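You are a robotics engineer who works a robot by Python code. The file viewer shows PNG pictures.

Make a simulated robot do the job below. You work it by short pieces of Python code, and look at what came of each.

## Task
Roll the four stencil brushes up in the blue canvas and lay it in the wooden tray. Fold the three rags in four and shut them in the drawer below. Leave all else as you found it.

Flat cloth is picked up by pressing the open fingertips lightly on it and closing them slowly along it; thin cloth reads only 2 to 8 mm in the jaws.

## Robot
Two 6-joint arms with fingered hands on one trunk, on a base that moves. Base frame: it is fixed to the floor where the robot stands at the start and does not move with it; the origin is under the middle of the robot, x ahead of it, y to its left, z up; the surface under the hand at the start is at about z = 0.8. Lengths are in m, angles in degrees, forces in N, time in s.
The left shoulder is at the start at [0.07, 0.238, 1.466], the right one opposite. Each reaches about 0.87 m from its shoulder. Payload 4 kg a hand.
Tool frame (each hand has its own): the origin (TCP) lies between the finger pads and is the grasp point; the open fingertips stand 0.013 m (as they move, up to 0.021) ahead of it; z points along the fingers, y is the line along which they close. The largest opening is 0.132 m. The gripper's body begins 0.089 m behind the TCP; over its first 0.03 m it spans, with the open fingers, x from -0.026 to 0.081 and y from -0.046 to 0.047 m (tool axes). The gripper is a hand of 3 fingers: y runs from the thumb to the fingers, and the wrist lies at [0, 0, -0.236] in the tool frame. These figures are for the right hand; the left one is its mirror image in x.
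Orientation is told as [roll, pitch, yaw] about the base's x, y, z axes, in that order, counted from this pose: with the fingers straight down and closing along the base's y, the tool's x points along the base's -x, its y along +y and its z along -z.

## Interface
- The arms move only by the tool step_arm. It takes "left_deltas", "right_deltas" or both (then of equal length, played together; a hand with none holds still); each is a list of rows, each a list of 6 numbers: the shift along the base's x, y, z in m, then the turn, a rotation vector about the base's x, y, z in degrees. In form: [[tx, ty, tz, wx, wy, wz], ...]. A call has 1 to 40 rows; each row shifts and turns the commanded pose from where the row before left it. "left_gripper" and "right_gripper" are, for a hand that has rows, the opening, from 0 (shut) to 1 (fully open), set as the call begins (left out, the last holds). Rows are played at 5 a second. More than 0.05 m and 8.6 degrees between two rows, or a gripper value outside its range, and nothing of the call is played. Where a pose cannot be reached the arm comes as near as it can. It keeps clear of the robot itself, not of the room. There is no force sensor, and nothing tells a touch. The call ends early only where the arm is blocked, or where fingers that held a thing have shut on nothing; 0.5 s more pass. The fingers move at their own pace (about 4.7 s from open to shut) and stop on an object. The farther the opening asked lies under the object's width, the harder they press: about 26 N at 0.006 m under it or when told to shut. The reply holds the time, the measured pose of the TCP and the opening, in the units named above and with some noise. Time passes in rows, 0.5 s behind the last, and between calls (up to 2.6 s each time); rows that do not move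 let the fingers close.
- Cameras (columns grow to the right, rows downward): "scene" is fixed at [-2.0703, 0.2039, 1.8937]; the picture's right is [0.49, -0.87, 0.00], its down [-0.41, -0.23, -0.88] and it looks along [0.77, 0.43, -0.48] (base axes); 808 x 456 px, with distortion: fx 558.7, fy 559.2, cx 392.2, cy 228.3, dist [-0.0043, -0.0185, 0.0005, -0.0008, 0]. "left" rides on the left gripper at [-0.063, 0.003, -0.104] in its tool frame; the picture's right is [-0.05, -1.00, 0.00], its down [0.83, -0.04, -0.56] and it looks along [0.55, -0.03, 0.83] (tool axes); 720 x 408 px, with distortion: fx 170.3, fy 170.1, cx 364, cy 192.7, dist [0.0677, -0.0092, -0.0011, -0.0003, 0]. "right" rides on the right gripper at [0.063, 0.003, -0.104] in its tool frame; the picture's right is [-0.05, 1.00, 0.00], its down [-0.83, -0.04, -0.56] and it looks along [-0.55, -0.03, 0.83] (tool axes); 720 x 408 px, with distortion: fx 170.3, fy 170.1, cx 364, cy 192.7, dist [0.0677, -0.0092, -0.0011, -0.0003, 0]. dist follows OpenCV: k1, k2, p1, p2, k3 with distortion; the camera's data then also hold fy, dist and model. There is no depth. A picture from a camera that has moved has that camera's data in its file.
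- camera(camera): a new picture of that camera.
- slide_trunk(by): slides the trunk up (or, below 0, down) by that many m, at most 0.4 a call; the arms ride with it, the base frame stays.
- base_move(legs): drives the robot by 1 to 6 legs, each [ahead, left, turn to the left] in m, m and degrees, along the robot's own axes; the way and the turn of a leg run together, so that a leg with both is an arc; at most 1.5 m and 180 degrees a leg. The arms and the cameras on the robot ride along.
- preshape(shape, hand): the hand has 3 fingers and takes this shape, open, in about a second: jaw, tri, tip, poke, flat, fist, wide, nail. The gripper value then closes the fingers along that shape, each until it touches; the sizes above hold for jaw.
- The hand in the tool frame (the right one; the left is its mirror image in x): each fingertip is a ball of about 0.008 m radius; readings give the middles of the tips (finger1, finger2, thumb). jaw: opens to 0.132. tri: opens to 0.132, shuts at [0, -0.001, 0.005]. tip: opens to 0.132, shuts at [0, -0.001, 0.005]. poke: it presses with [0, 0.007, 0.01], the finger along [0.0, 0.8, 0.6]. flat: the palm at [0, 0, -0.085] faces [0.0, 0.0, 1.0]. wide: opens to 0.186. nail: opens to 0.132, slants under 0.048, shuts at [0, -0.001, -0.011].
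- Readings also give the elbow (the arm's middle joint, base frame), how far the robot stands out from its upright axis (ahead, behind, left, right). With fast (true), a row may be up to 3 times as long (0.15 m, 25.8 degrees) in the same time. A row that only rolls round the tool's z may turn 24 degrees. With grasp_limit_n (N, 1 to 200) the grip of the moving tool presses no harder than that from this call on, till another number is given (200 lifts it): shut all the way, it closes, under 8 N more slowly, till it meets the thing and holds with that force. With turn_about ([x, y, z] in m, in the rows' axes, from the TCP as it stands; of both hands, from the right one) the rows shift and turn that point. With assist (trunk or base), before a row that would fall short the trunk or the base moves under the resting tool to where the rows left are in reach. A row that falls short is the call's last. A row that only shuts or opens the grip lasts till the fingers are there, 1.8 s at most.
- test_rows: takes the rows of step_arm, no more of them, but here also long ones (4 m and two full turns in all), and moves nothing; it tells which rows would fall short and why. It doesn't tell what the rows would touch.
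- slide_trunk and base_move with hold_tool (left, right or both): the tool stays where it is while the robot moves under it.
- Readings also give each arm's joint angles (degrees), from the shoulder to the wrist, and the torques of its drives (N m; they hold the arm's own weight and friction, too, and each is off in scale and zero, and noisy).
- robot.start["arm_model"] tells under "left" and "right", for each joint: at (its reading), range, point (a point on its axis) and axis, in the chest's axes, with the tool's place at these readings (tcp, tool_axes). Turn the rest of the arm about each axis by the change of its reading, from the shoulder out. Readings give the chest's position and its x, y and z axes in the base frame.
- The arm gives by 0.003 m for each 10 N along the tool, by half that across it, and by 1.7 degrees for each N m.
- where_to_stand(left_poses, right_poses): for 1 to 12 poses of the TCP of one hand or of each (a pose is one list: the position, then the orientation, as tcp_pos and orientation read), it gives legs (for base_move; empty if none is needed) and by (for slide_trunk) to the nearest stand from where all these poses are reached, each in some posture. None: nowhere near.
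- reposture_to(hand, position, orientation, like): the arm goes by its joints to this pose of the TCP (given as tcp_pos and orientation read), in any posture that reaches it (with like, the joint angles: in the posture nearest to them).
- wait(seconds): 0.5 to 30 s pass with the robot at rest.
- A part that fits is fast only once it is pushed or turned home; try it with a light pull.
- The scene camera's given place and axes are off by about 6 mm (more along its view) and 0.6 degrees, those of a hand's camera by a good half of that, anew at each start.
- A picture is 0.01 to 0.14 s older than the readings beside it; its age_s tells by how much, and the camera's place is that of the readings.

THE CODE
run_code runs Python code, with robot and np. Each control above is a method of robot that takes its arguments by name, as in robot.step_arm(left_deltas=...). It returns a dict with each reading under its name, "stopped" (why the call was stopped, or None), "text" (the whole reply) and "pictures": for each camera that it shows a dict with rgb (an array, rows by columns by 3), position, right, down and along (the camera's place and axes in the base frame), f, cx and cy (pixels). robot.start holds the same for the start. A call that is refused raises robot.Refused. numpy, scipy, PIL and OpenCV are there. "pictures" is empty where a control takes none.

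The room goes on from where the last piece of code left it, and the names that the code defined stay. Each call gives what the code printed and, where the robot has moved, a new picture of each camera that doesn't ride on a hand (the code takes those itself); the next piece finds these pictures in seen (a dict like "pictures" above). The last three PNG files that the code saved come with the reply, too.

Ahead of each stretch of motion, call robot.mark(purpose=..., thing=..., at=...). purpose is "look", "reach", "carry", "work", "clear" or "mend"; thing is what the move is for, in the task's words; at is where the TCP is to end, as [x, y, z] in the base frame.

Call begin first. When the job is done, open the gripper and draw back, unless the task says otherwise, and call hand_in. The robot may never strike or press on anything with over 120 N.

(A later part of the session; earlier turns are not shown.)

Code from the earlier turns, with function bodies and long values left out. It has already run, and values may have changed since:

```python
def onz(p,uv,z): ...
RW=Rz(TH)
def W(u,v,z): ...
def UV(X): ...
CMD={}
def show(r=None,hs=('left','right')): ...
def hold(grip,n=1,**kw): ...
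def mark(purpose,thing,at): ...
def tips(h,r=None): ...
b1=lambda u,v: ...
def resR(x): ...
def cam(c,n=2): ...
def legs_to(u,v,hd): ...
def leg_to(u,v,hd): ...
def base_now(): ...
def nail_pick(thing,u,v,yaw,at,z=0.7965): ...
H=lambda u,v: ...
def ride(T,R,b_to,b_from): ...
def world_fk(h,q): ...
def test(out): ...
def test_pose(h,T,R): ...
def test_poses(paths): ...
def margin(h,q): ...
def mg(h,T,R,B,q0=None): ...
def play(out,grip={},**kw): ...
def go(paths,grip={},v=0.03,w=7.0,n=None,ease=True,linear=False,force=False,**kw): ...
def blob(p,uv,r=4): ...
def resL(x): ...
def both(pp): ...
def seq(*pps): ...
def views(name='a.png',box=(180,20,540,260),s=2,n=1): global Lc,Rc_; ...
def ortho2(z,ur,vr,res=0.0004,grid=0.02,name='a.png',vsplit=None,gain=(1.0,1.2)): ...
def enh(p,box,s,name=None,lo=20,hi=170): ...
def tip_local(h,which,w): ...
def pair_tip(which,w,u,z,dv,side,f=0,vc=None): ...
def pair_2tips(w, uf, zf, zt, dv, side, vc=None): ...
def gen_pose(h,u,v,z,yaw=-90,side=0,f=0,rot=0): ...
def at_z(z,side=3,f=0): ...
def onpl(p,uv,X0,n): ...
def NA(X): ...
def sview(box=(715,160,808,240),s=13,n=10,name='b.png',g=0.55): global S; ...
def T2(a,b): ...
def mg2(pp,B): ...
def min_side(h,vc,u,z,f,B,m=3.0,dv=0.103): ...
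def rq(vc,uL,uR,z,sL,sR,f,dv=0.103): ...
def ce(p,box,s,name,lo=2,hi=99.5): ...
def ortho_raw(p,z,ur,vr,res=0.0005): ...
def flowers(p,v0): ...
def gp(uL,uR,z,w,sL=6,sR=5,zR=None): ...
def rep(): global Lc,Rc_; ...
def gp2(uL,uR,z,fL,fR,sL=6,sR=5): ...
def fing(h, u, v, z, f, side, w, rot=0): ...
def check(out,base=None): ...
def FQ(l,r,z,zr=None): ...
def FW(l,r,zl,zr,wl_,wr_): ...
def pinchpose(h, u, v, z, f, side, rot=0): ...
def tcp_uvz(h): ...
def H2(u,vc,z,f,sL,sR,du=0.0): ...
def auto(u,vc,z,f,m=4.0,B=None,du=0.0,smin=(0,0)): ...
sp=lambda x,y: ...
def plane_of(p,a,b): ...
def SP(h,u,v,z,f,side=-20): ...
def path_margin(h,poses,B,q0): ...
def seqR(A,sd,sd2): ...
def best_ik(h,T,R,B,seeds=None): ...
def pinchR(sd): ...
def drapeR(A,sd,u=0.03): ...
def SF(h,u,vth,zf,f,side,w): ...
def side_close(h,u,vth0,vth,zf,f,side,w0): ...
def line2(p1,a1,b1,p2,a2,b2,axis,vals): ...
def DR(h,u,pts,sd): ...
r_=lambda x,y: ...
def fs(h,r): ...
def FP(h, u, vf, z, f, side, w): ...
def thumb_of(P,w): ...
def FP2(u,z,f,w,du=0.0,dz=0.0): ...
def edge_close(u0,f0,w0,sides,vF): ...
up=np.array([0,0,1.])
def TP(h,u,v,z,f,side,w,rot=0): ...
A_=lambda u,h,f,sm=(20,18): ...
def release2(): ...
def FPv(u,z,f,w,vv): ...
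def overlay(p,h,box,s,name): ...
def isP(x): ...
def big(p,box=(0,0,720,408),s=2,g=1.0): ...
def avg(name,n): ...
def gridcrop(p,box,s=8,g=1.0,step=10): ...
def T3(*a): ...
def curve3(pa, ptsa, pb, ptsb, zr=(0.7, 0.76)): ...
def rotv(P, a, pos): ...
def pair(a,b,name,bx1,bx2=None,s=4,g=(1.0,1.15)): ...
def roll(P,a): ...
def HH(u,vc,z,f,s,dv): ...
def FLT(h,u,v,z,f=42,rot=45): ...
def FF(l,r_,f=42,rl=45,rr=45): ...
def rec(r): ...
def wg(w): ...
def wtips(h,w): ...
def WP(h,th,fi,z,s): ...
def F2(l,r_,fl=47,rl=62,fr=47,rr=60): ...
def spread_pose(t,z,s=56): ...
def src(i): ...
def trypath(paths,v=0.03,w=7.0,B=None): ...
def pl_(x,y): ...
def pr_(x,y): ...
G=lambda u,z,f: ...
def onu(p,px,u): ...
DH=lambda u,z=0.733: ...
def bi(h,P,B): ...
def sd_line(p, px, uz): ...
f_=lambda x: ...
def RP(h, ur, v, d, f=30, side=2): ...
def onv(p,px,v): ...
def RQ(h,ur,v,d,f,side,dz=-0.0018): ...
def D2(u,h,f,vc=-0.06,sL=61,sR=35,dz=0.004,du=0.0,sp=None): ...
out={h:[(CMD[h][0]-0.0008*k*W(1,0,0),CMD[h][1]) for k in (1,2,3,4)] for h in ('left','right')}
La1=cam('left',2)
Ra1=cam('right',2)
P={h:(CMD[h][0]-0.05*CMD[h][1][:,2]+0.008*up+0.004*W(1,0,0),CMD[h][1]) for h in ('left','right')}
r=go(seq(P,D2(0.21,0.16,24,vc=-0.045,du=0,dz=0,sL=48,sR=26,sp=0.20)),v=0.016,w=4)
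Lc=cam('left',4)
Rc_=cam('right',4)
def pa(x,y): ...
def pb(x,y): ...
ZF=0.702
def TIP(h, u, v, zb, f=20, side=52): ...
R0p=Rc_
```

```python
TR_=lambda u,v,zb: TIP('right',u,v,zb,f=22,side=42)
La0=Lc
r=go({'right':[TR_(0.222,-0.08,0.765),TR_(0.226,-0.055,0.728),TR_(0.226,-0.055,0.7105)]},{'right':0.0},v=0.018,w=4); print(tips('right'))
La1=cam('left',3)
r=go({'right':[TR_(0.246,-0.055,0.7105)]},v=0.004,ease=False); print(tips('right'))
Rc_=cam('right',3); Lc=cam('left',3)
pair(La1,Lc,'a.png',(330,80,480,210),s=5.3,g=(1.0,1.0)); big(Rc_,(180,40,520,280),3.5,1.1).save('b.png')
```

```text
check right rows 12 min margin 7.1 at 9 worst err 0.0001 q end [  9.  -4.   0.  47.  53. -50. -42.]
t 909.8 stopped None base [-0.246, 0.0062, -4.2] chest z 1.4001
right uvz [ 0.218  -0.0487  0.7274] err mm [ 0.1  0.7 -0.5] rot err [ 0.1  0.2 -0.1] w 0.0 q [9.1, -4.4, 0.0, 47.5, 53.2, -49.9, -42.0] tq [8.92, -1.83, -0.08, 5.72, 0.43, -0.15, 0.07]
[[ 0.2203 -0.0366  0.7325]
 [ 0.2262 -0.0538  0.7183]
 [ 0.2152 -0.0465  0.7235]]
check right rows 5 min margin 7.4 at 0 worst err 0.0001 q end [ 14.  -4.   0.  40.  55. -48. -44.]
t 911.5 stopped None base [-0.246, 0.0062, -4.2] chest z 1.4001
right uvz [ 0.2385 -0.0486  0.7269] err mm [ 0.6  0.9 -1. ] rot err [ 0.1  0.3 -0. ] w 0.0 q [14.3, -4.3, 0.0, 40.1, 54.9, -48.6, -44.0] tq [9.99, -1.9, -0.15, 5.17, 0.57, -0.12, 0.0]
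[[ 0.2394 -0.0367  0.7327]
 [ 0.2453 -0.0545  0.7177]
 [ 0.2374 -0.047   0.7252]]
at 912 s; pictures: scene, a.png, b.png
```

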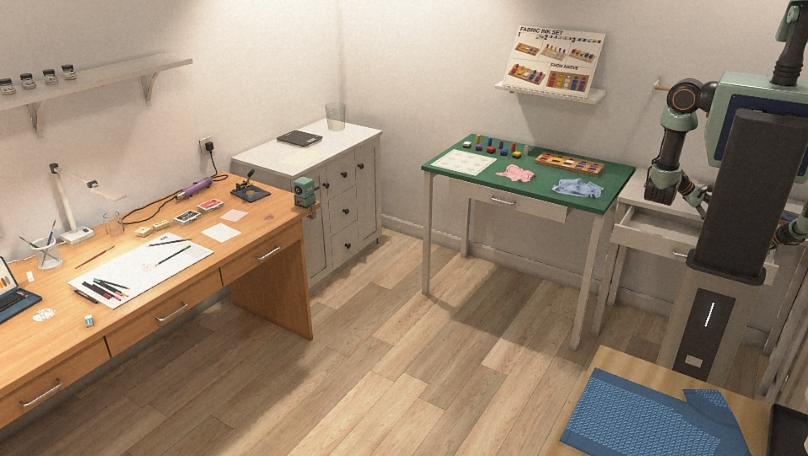

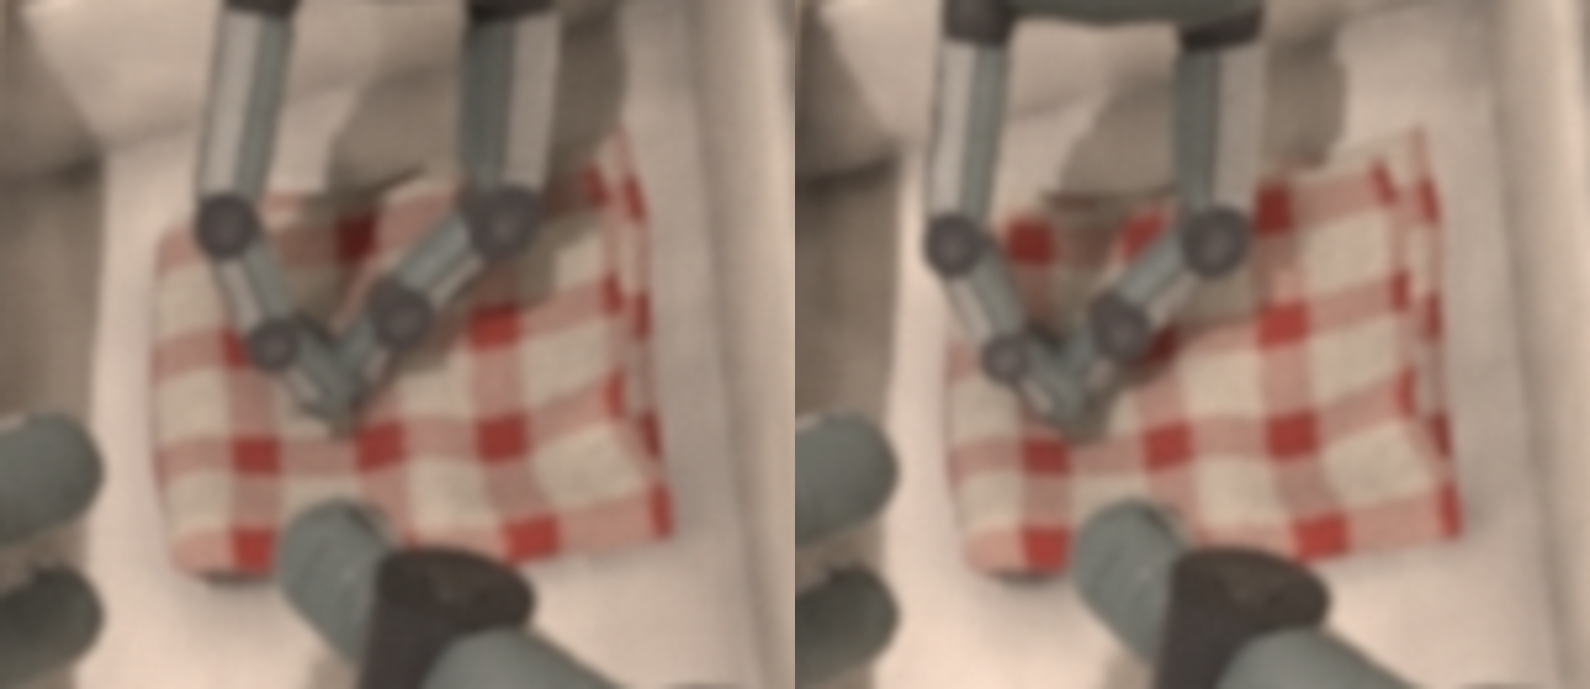

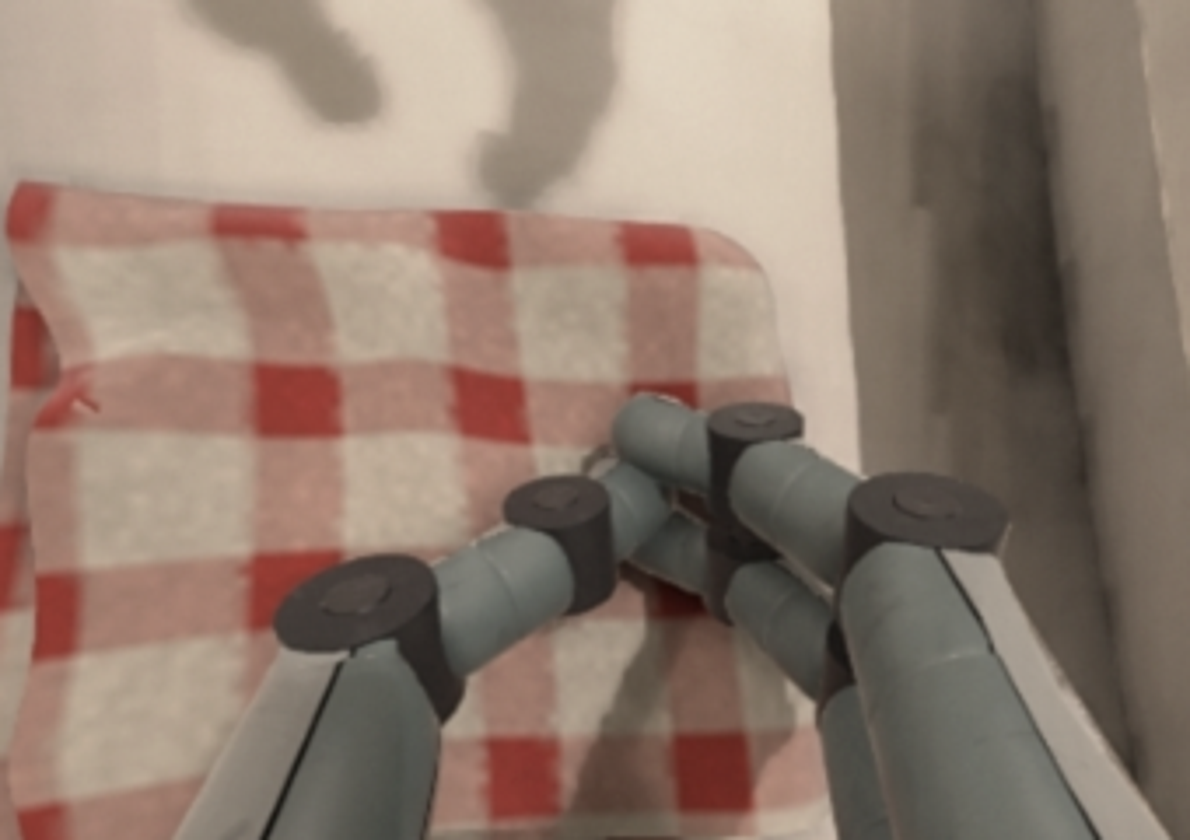

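```python
r=go({'right':[TR_(0.24,-0.055,0.722),TR_(0.213,-0.055,0.722),TR_(0.210,-0.055,0.7075)]},v=0.009,w=4); print(tips('right'))
La1=cam('left',3); Ra1=cam('right',3)
r=go({'right':[TR_(0.226,-0.055,0.7075)]},v=0.004,ease=False); print(tips('right'))
Rc_=cam('right',3); Lc=cam('left',3)
pair(La1,Lc,'a.png',(330,80,480,210),s=5.3,g=(1.0,1.0)); big(Rc_,(180,40,520,280),3.5,1.1).save('b.png')
```

```text
check right rows 9 min margin 7.1 at 5 worst err 0.0001 q end [  6.  -4.   0.  50.  53. -50. -42.]
t 916.2 stopped None base [-0.246, 0.0062, -4.2] chest z 1.4001
right uvz [ 0.2019 -0.0482  0.7244] err mm [-0.   1.2 -0.5] rot err [ 0.1  0.3 -0. ] w 0.0 q [6.0, -4.6, 0.0, 50.6, 52.8, -50.1, -41.8] tq [8.48, -1.9, -0.21, 5.57, 0.43, -0.2, 0.08]
[[ 0.2028 -0.0363  0.7302]
 [ 0.2086 -0.0542  0.7152]
 [ 0.2007 -0.0466  0.7227]]
check right rows 4 min margin 7.3 at 0 worst err 0.0001 q end [ 10.  -4.   0.  46.  54. -49. -43.]
t 918.0 stopped None base [-0.246, 0.0062, -4.2] chest z 1.4001
right uvz [ 0.2179 -0.0486  0.7241] err mm [-0.   0.8 -0.8] rot err [ 0.1  0.3 -0. ] w 0.0 q [9.7, -4.4, 0.0, 45.9, 53.8, -49.4, -42.9] tq [8.76, -1.13, -0.19, 5.62, 0.58, -0.21, 0.01]
[[ 0.2188 -0.0367  0.7299]
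 [ 0.2246 -0.0546  0.7149]
 [ 0.2171 -0.047   0.7222]]
at 918 s; pictures: scene, a.png, b.png
```

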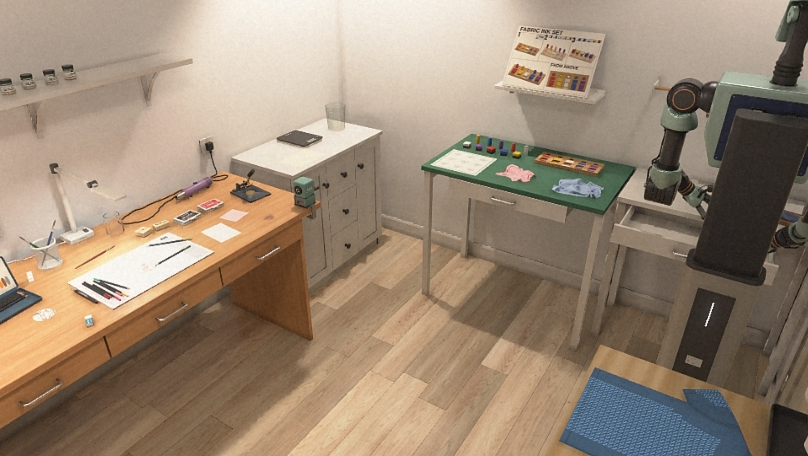

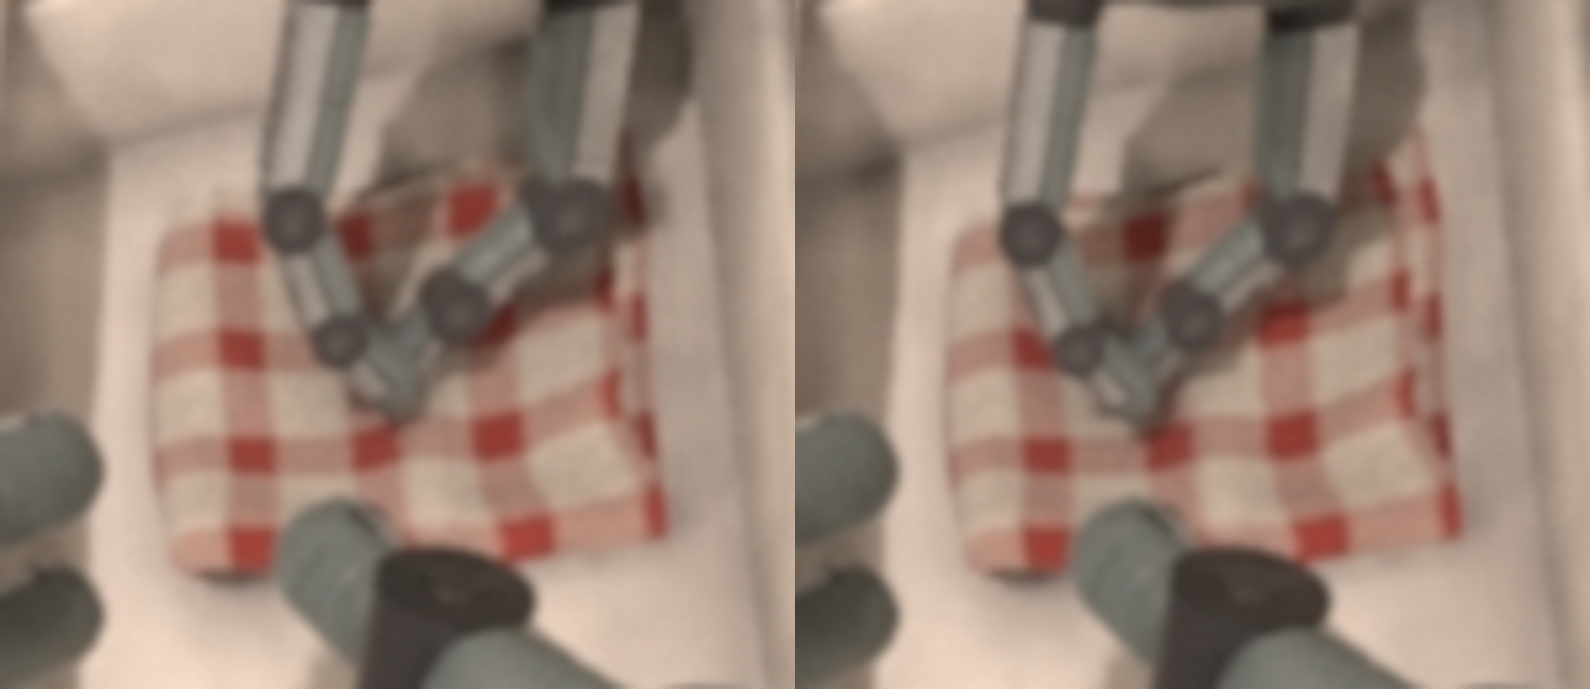

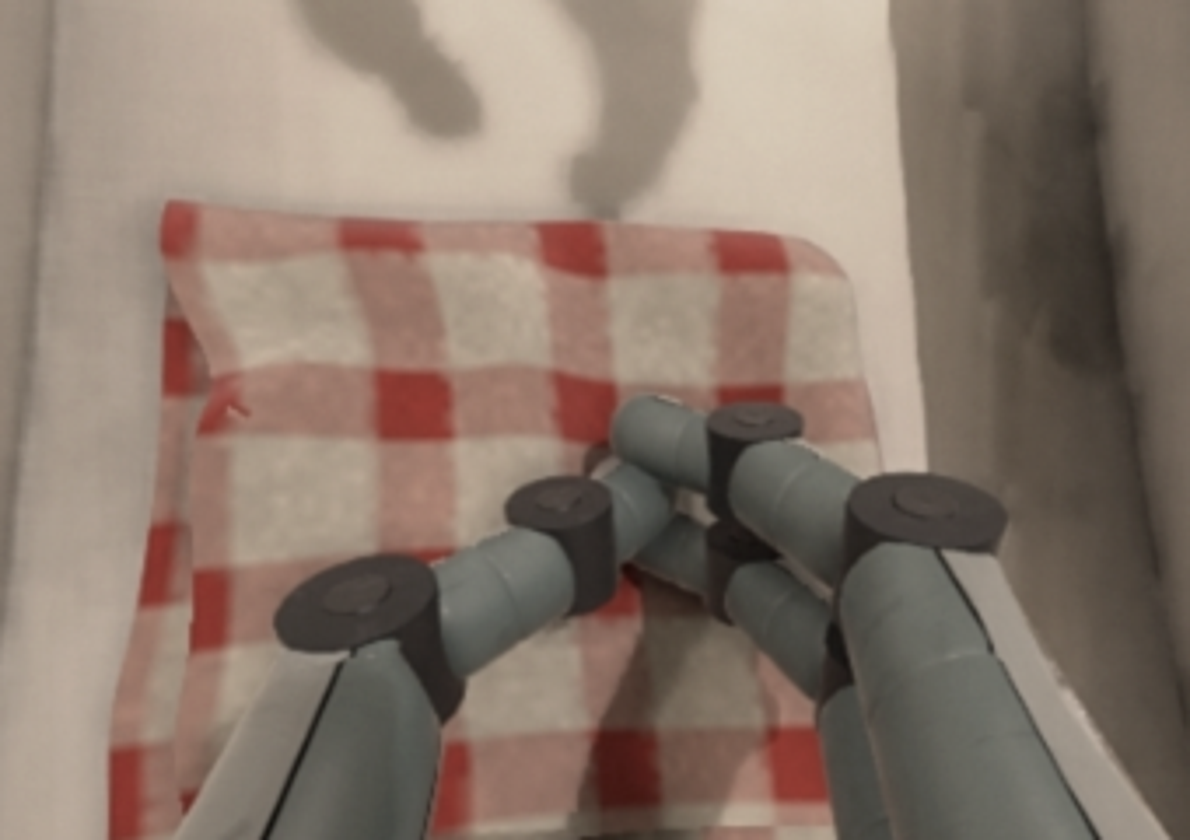

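```python
def pc(x,y): return (180+x/3.5-0.36,40+y/3.5-0.36)
def pd(x,y): return (240+x/7-0.43,40+y/7-0.43)
for nm,a,b in [('r3c3',(414,404),(336,345)),('r1c2',(630,772),(596,738)),('r1c1',(805,765),(770,738)),('crease corner',(165,200),(50,87)),('edge sq',(205,608),(172,537))]:
    print(nm,T3((Rc_,pc(*a)),(R0p,pd(*b))))
print(tips('right'))
big(Rc_,(330,140,430,240),10,1.25).save('a.png')
```

```text
r3c3 (array([ 0.1734, -0.0151,  0.677 ]), [[-1.0, -1.2], [0.7, 0.9]])
r1c2 (array([ 0.2117, -0.1   ,  0.7285]), [[-1.0, 0.5], [0.5, -0.2]])
r1c1 (array([ 0.2452, -0.1007,  0.7343]), [[0.6, -0.5], [-0.2, 0.2]])
crease corner (array([0.1316, 0.0096, 0.7029]), [[-0.2, 0.5], [0.1, -0.3]])
edge sq (array([ 0.1427, -0.0669,  0.7148]), [[-3.6, -2.2], [1.7, 1.4]])
[[ 0.2188 -0.0367  0.7299]
 [ 0.2246 -0.0546  0.7149]
 [ 0.2171 -0.047   0.7222]]
at 918 s; pictures: a.png
```

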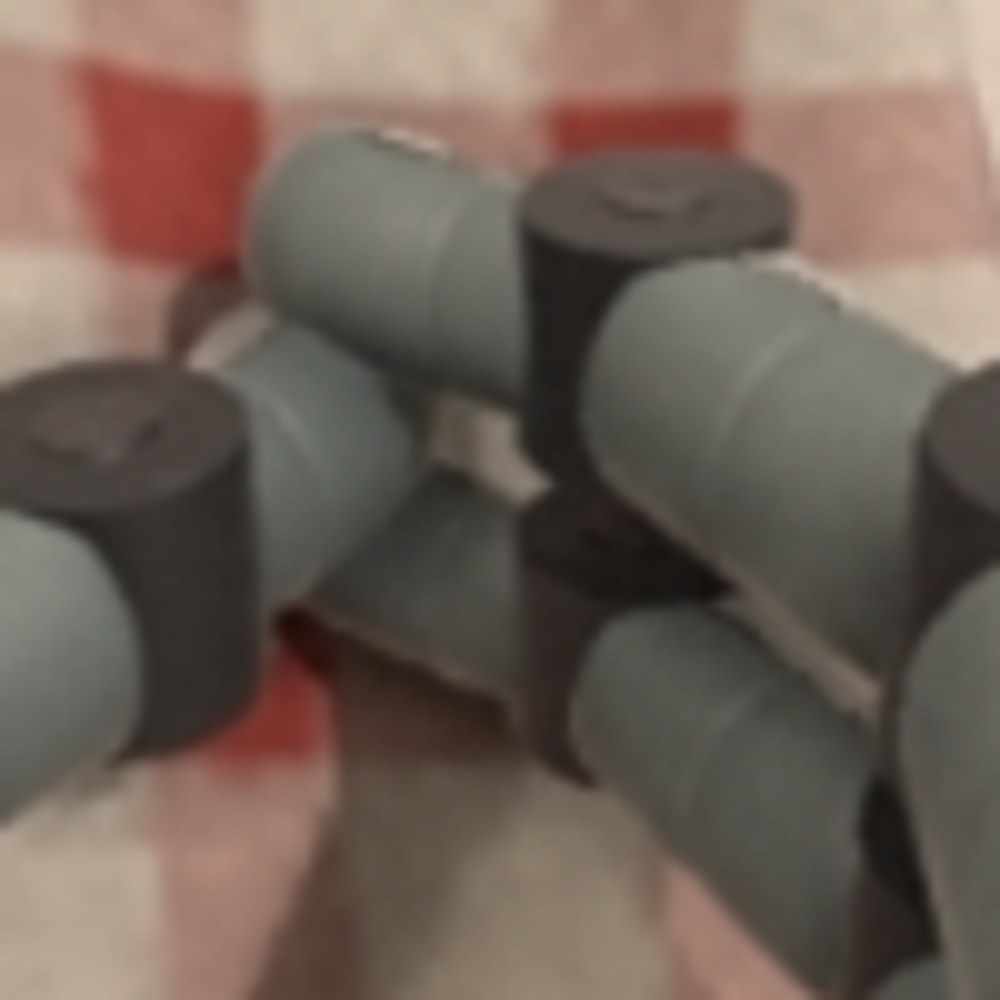

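```python
def pe(x,y): return (330+(x-795)/5.3-0.41,80+y/5.3-0.41)
for nm,a,b in [('r3c3',(1291,436),(414,404)),('r3c2',(1168,446),(586,406)),('r1c2',(1147,232),(630,772)),('r4c3',(1322,538),(380,236)),('crease corner',(1461,532),(165,200)),('edge sq',(1402,290),(205,608)),('edge sq low',(1434,318),(160,565))]:
    print(nm,T3((Lc,pe(*a)),(Rc_,pc(*b))))
# shadow check: where the table's edge shadow and drawer walls meet the floor
print('floor/front wall',[UV(onz(Rc_,pc(x,y),0.70)).round(4).tolist() for x,y in ((45,50),(22,500))])
big(Rc_,(150,0,400,330),3,1.2).save('a.png')
```

```text
r3c3 (array([ 0.1761, -0.0272,  0.7078]), [[0.7, -0.1], [1.5, 0.0]])
r3c2 (array([ 0.211 , -0.0263,  0.7132]), [[0.7, 0.0], [1.4, 0.2]])
r1c2 (array([ 0.2184, -0.1043,  0.7107]), [[0.1, 0.0], [0.3, 0.1]])
r4c3 (array([0.1695, 0.0062, 0.7108]), [[0.5, -0.1], [1.1, 0.1]])
crease corner (array([0.1349, 0.0067, 0.7083]), [[1.0, -0.3], [2.5, 0.3]])
edge sq (array([ 0.1443, -0.0677,  0.7098]), [[0.9, -0.5], [2.7, -0.7]])
edge sq low (array([ 0.1363, -0.0597,  0.7052]), [[0.9, -0.5], [2.9, -0.6]])
floor/front wall [[0.1125, 0.0367, 0.7], [0.1143, -0.0483, 0.7]]
at 918 s; pictures: a.png
```

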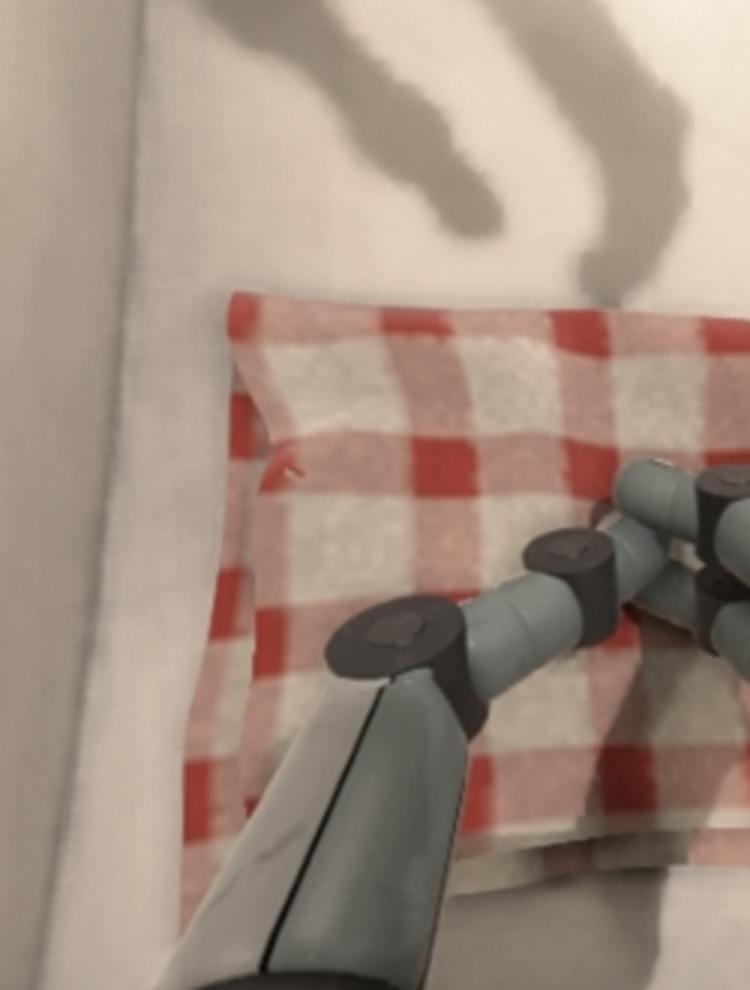

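```python
r=go({'right':[TR_(0.2245,-0.055,0.7015)]},v=0.003,ease=False); print(tips('right'))
La1=cam('left',3); Ra1=cam('right',3)
r=go({'right':[TR_(0.240,-0.055,0.7015)]},v=0.004,ease=False); print(tips('right'))
Rc_=cam('right',3); Lc=cam('left',3)
pair(La1,Lc,'a.png',(330,80,480,210),s=5.3,g=(1.0,1.0)); pair(Ra1,Rc_,'b.png',(180,60,480,320),s=2.65,g=(1.15,1.15))
```

```text
check right rows 3 min margin 7.5 at 0 worst err 0.0001 q end [ 11.  -4.   0.  43.  55. -48. -45.]
t 921.3 stopped None base [-0.246, 0.0062, -4.2] chest z 1.4003
right uvz [ 0.2177 -0.0484  0.7215] err mm [1.4 1.  2.6] rot err [ 0.2 -0.1 -0.1] w 0.0 q [10.4, -4.3, 0.0, 44.0, 55.1, -48.5, -44.5] tq [5.3, -0.32, -0.12, 2.65, -0.49, 0.04, 0.07]
[[ 0.2187 -0.0366  0.7273]
 [ 0.2246 -0.0544  0.7124]
 [ 0.217  -0.0468  0.7196]]
check right rows 4 min margin 7.5 at 0 worst err 0.0000 q end [ 15.  -4.   0.  37.  57. -47. -47.]
t 923.0 stopped None base [-0.2461, 0.0062, -4.2] chest z 1.4001
right uvz [ 0.2332 -0.0481  0.7214] err mm [1.3 1.4 2.5] rot err [ 0.2 -0.  -0.2] w 0.0 q [14.5, -4.2, 0.0, 38.2, 56.5, -47.6, -46.2] tq [7.44, 0.43, -0.17, 2.93, -0.47, 0.42, 0.1]
[[ 0.2341 -0.0362  0.7272]
 [ 0.2399 -0.0544  0.7119]
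 [ 0.2324 -0.0464  0.7195]]
at 923 s; pictures: scene, a.png, b.png
```

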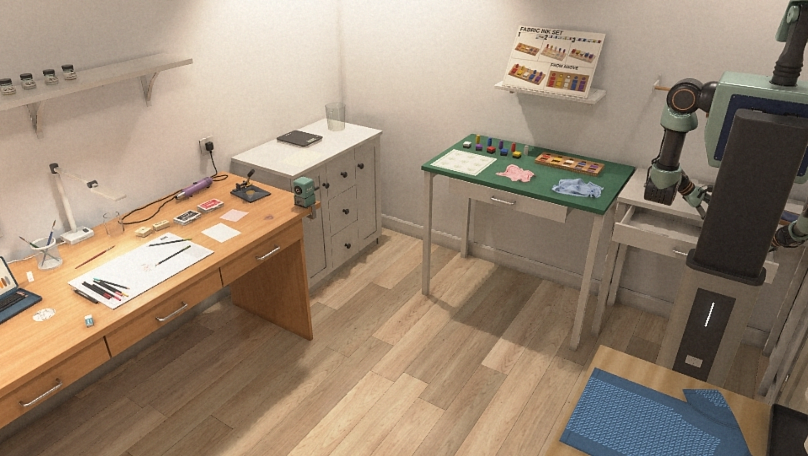

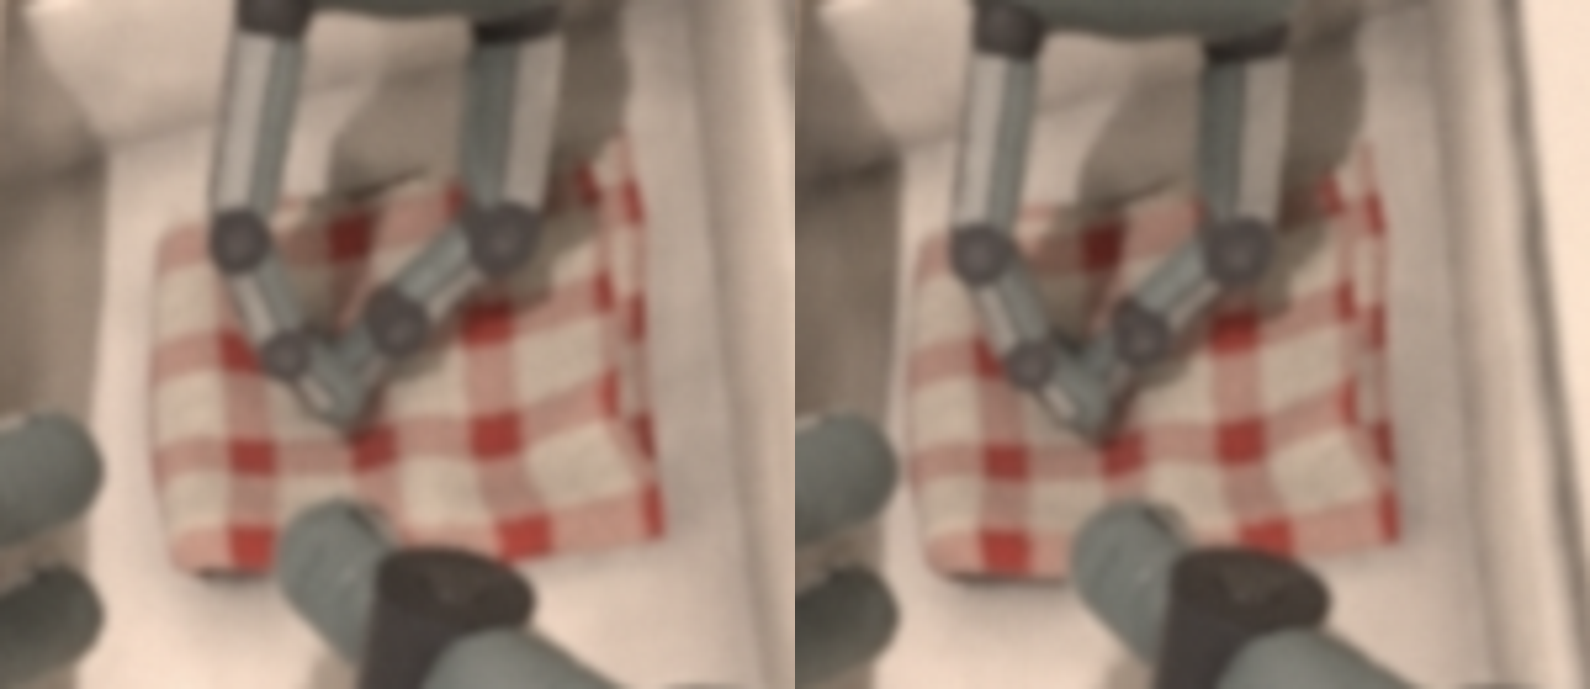

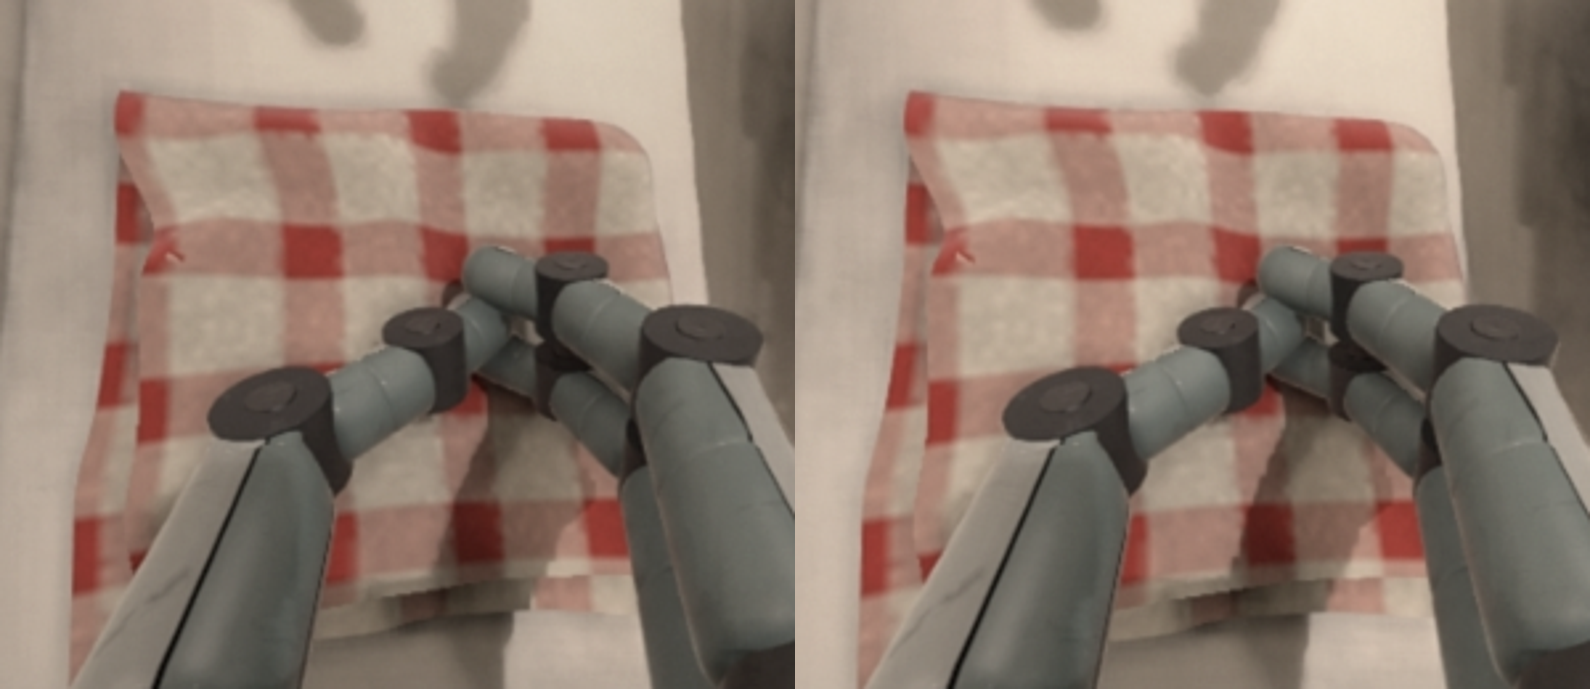

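```python
r=go({'right':[TR_(0.222,-0.055,0.7015)]},v=0.005,ease=False); print(tips('right'))
r=go({'right':[TR_(0.222,-0.055,0.7041)]},v=0.003,ease=False); print(tips('right'))
La1=cam('left',3); Ra1=cam('right',3)
r=go({'right':[TR_(0.237,-0.055,0.7041)]},v=0.004,ease=False); print(tips('right'))
Rc_=cam('right',3); Lc=cam('left',3)
pair(La1,Lc,'a.png',(330,80,500,210),s=4.7,g=(1.0,1.0)); pair(Ra1,Rc_,'b.png',(150,60,480,320),s=2.4,g=(1.15,1.15))
```

```text
check right rows 4 min margin 7.5 at 3 worst err 0.0000 q end [ 10.  -4.   0.  44.  55. -48. -45.]
t 926.7 stopped None base [-0.246, 0.0062, -4.2] chest z 1.4001
right uvz [ 0.2169 -0.0486  0.7215] err mm [3.  0.9 2.6] rot err [ 0.2 -0.1 -0.1] w 0.0 q [10.0, -4.3, 0.0, 44.7, 54.9, -48.7, -44.3] tq [4.99, -0.35, -0.28, 2.83, -0.39, -0.2, 0.08]
[[ 0.2178 -0.0367  0.7273]
 [ 0.2239 -0.0542  0.7123]
 [ 0.2161 -0.0469  0.7196]]
check right rows 1 min margin 7.4 at 0 worst err 0.0000 q end [  9.  -4.   0.  45.  55. -49. -44.]
t 927.5 stopped None base [-0.246, 0.0062, -4.2] chest z 1.4
right uvz [ 0.2152 -0.0485  0.722 ] err mm [1.4 0.9 0.5] rot err [ 0.   0.  -0.1] w 0.0 q [9.4, -4.4, 0.0, 45.7, 54.3, -49.0, -43.6] tq [6.85, -0.87, -0.15, 4.37, 0.25, -0.26, -0.01]
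[[ 0.2162 -0.0366  0.7278]
 [ 0.2223 -0.0542  0.7128]
 [ 0.2145 -0.0469  0.7201]]
check right rows 4 min margin 7.5 at 0 worst err 0.0001 q end [ 13.  -4.   0.  40.  56. -48. -45.]
t 929.1 stopped None base [-0.2461, 0.0062, -4.2] chest z 1.4001
right uvz [ 0.2284 -0.0491  0.7217] err mm [-0.5  0.3  0.2] rot err [ 0.   0.  -0.1] w 0.0 q [12.9, -4.2, 0.0, 40.7, 55.6, -48.2, -45.2] tq [8.69, -0.63, -0.1, 4.49, -0.08, 0.38, 0.08]
[[ 0.2293 -0.0372  0.7275]
 [ 0.2344 -0.055   0.7115]
 [ 0.2277 -0.0475  0.7198]]
at 930 s; pictures: scene, a.png, b.png
```

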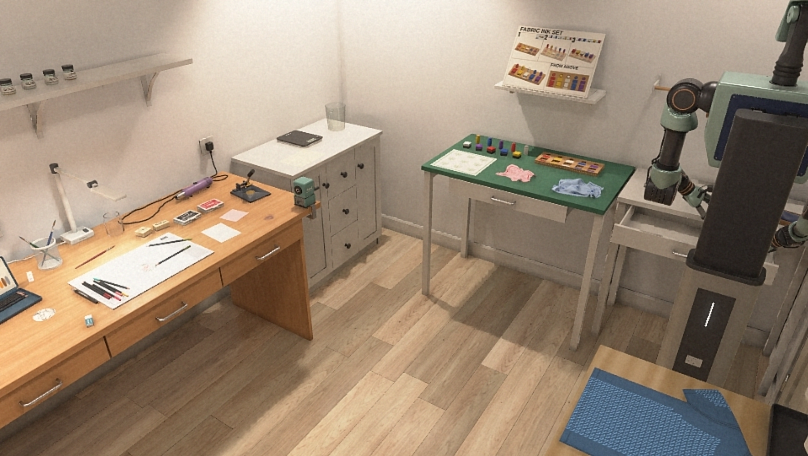

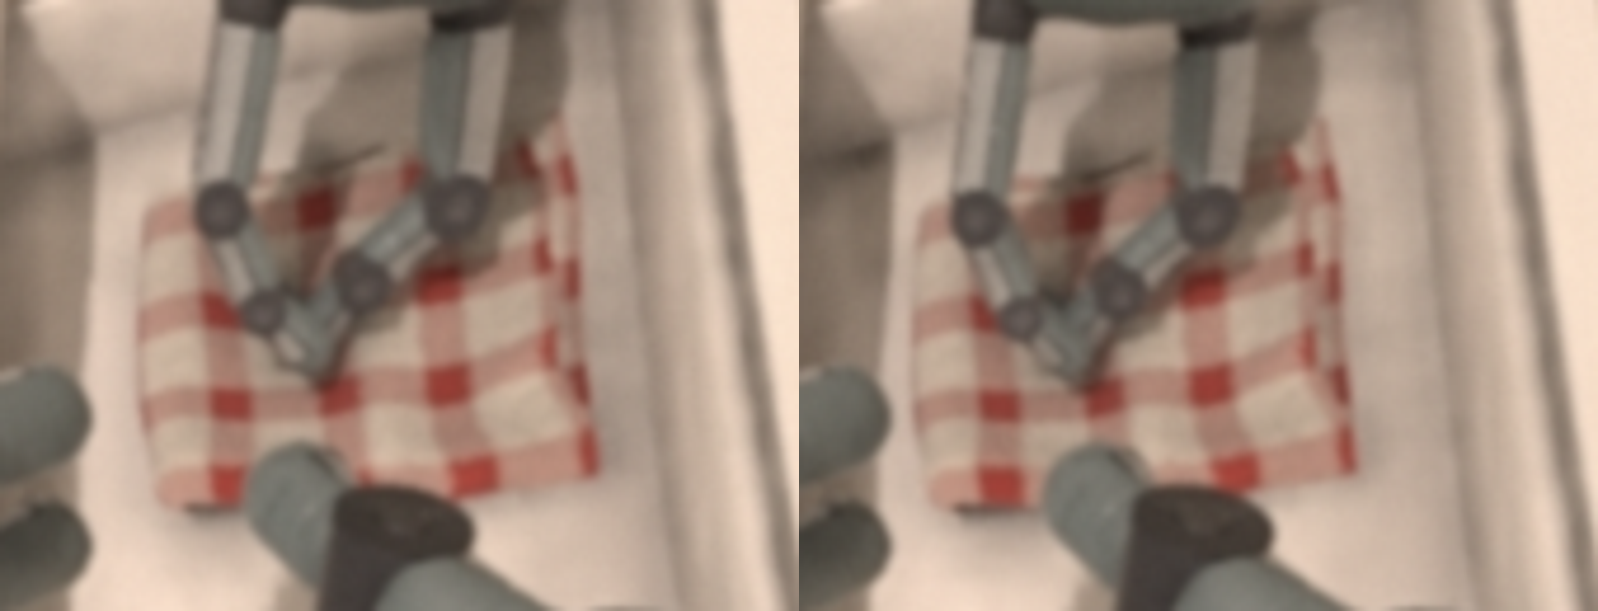

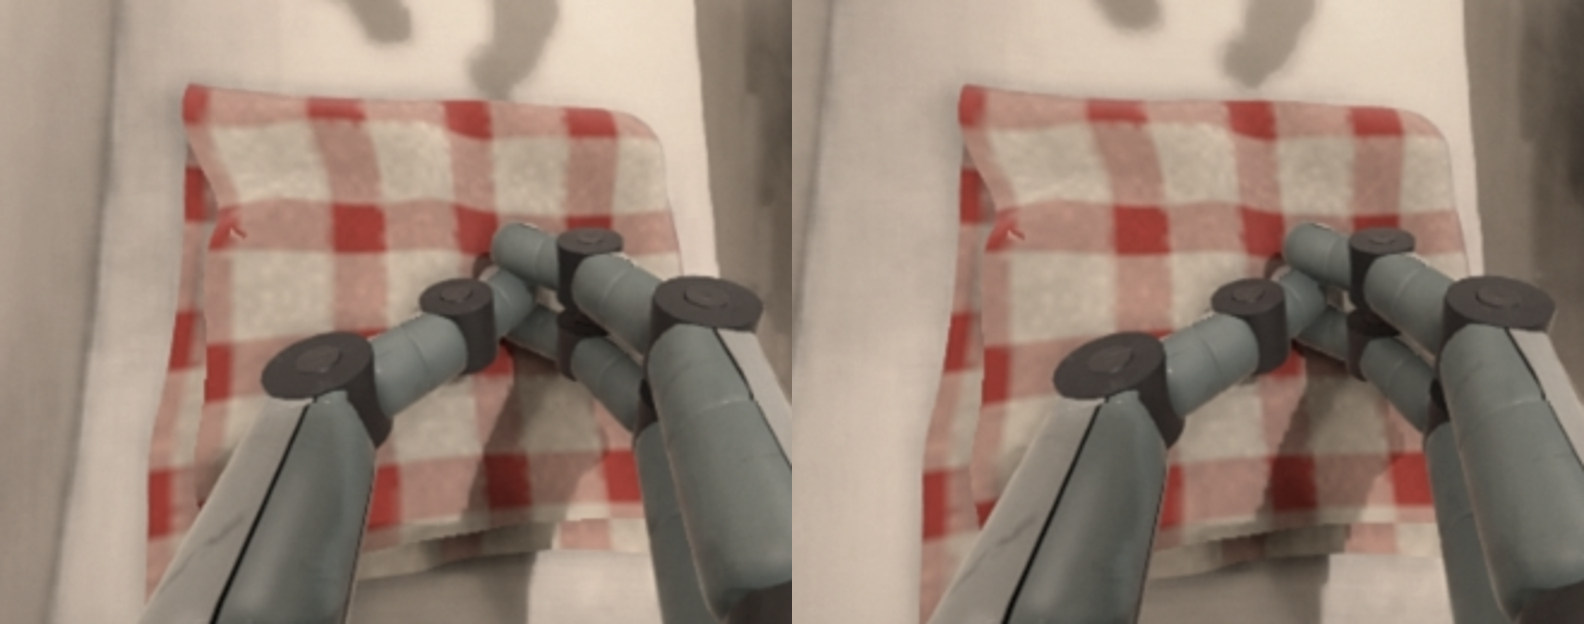

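```python
r=go({'right':[TR_(0.253,-0.055,0.7041)]},v=0.004,ease=False); print(tips('right'))
r=go({'right':[TR_(0.25,-0.056,0.725),gen_pose('right',0.20,-0.062,0.755,side=38,f=12)]},{'right':0.0},v=0.012,w=4)
r=hold({'right':0.028},n=2)
Rc_=cam('right',4); Lc=cam('left',4)
ortho2(0.708,(0.10,0.34),(-0.18,0.06),0.00035,0.02,'b.png',gain=(1.0,1.15)); big(Rc_,(200,40,500,300),4,1.15).save('a.png')
```

```text
check right rows 4 min margin 7.6 at 0 worst err 0.0000 q end [ 18.  -4.   0.  33.  58. -46. -48.]
t 932.7 stopped None base [-0.246, 0.0062, -4.2] chest z 1.4001
right uvz [ 0.2445 -0.049   0.7216] err mm [-0.4  0.4  0.1] rot err [ 0.1  0.1 -0. ] w 0.0 q [17.7, -4.1, 0.0, 33.6, 57.8, -46.8, -47.8] tq [9.64, -0.12, -0.16, 3.63, -0.08, 0.41, 0.04]
[[ 0.2454 -0.0371  0.7274]
 [ 0.2504 -0.0548  0.7113]
 [ 0.2437 -0.0474  0.7197]]
check right rows 8 min margin 6.8 at 7 worst err 0.0001 q end [  4.  -5.   0.  63.  38. -62. -21.]
t 934.8 stopped None base [-0.246, 0.0062, -4.2] chest z 1.4001
right uvz [ 0.2004 -0.0612  0.754 ] err mm [ 0.4  0.8 -1. ] rot err [ 0.3 -0.   0. ] w 0.0 q [4.6, -4.9, 0.0, 62.8, 38.6, -62.0, -21.4] tq [8.99, -1.25, -0.23, 5.65, 0.62, -0.08, -0.02]
t 936.2 stopped None base [-0.246, 0.0062, -4.2] chest z 1.4001
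right uvz [ 0.2006 -0.0613  0.7541] err mm [ 0.6  0.7 -0.9] rot err [ 0.3 -0.   0.1] w 0.0294 q [4.7, -4.9, 0.0, 62.8, 38.6, -62.0, -21.5] tq [8.43, -1.79, -0.1, 5.98, 0.53, -0.06, 0.03]
at 936 s; pictures: scene, b.png, a.png
```

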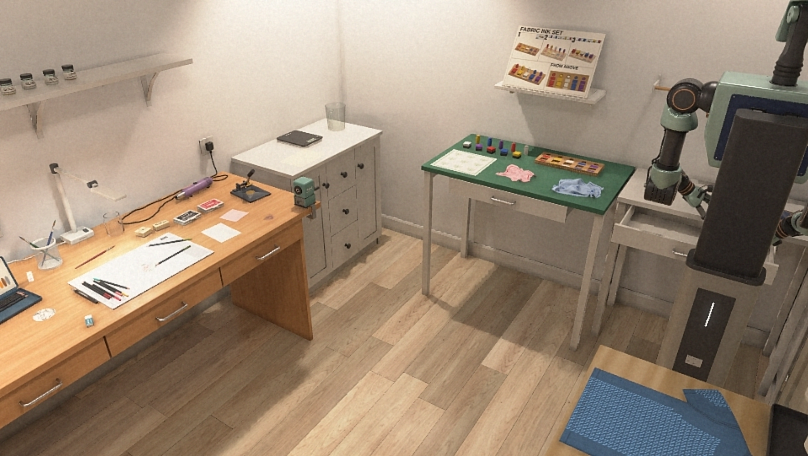

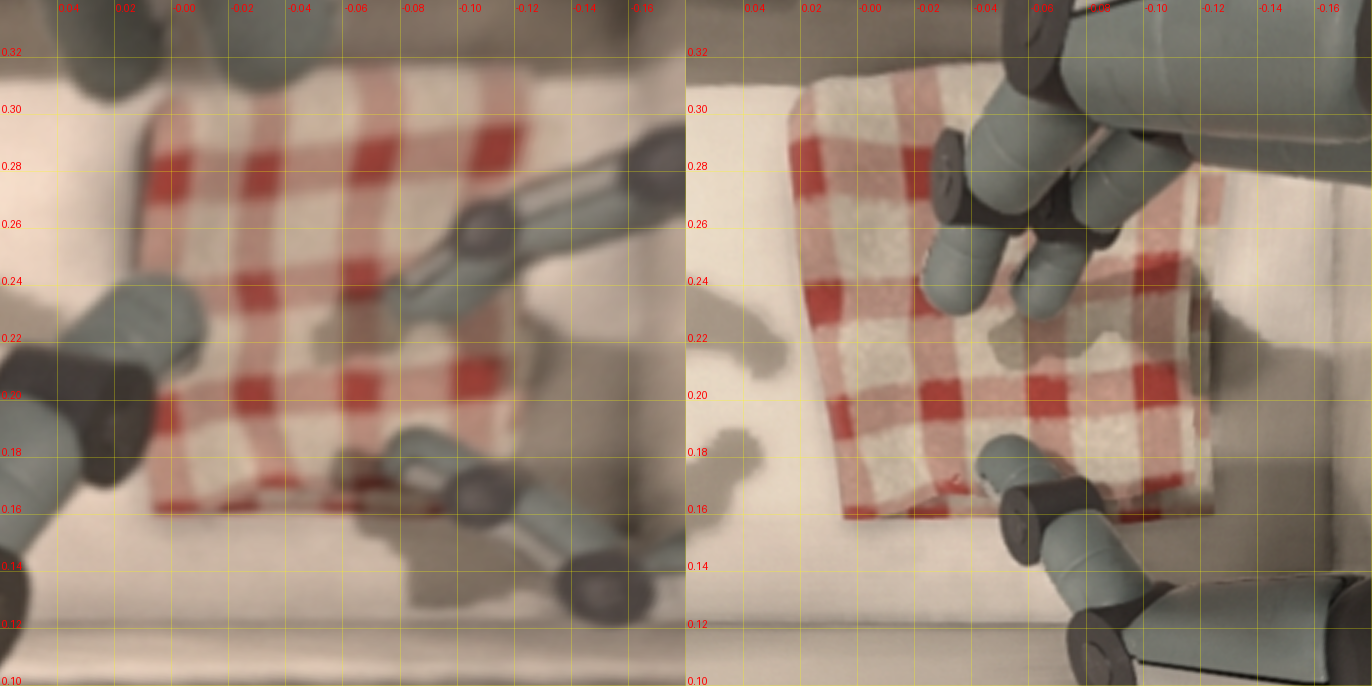

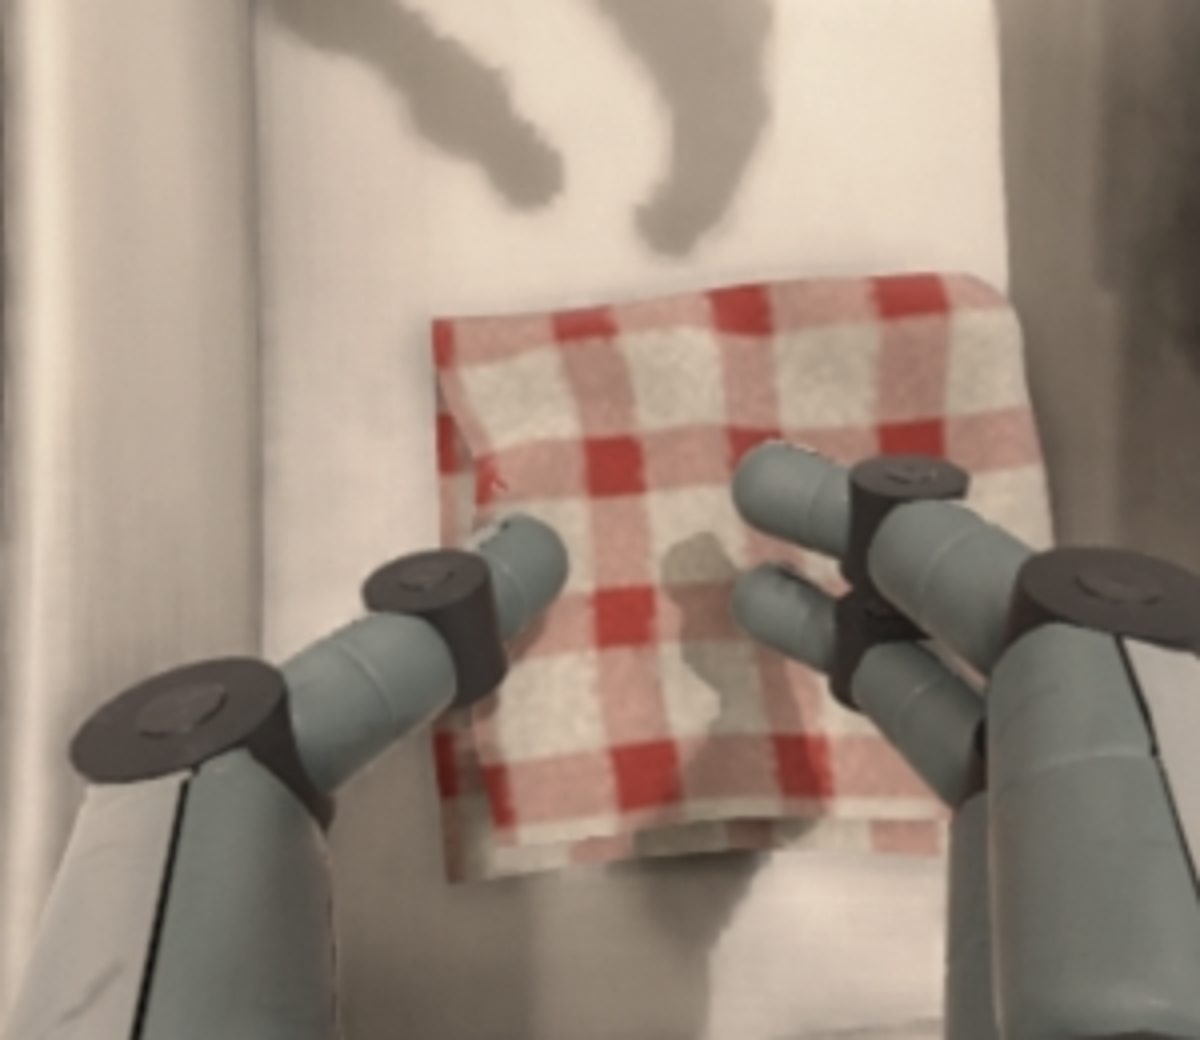

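```python
show()
```

```text
t 936.2 stopped None base [-0.246, 0.0062, -4.2] chest z 1.4001
left uvz [0.2108 0.0568 0.8657] err mm [ 0.8  1.8 -1.3] rot err [-0.1  0.2 -0.2] w 0.0238 q [-3.5, 1.1, 0.0, 86.6, 53.5, -70.0, -23.9] tq [6.56, 0.15, 0.38, 5.67, 0.74, 0.01, 0.09]
right uvz [ 0.2006 -0.0613  0.7541] err mm [ 0.6  0.7 -0.9] rot err [ 0.3 -0.   0.1] w 0.0294 q [4.7, -4.9, 0.0, 62.8, 38.6, -62.0, -21.5] tq [8.43, -1.79, -0.1, 5.98, 0.53, -0.06, 0.03]
at 936 s; pictures: none, as the robot has not moved
```

```python
Lc=cam('left',3); Rc_=cam('right',3)
big(Lc,(120,60,620,408),3,1.0).save('a.png')
big(Rc_,(120,60,620,408),3,1.2).save('b.png')
ortho2(ZF+0.006,(0.10,0.36),(-0.18,0.08),0.0004,0.02,'c.png')
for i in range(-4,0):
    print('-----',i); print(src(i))
```

```text
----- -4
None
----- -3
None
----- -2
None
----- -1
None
at 936 s; pictures: a.png, b.png, c.png
```

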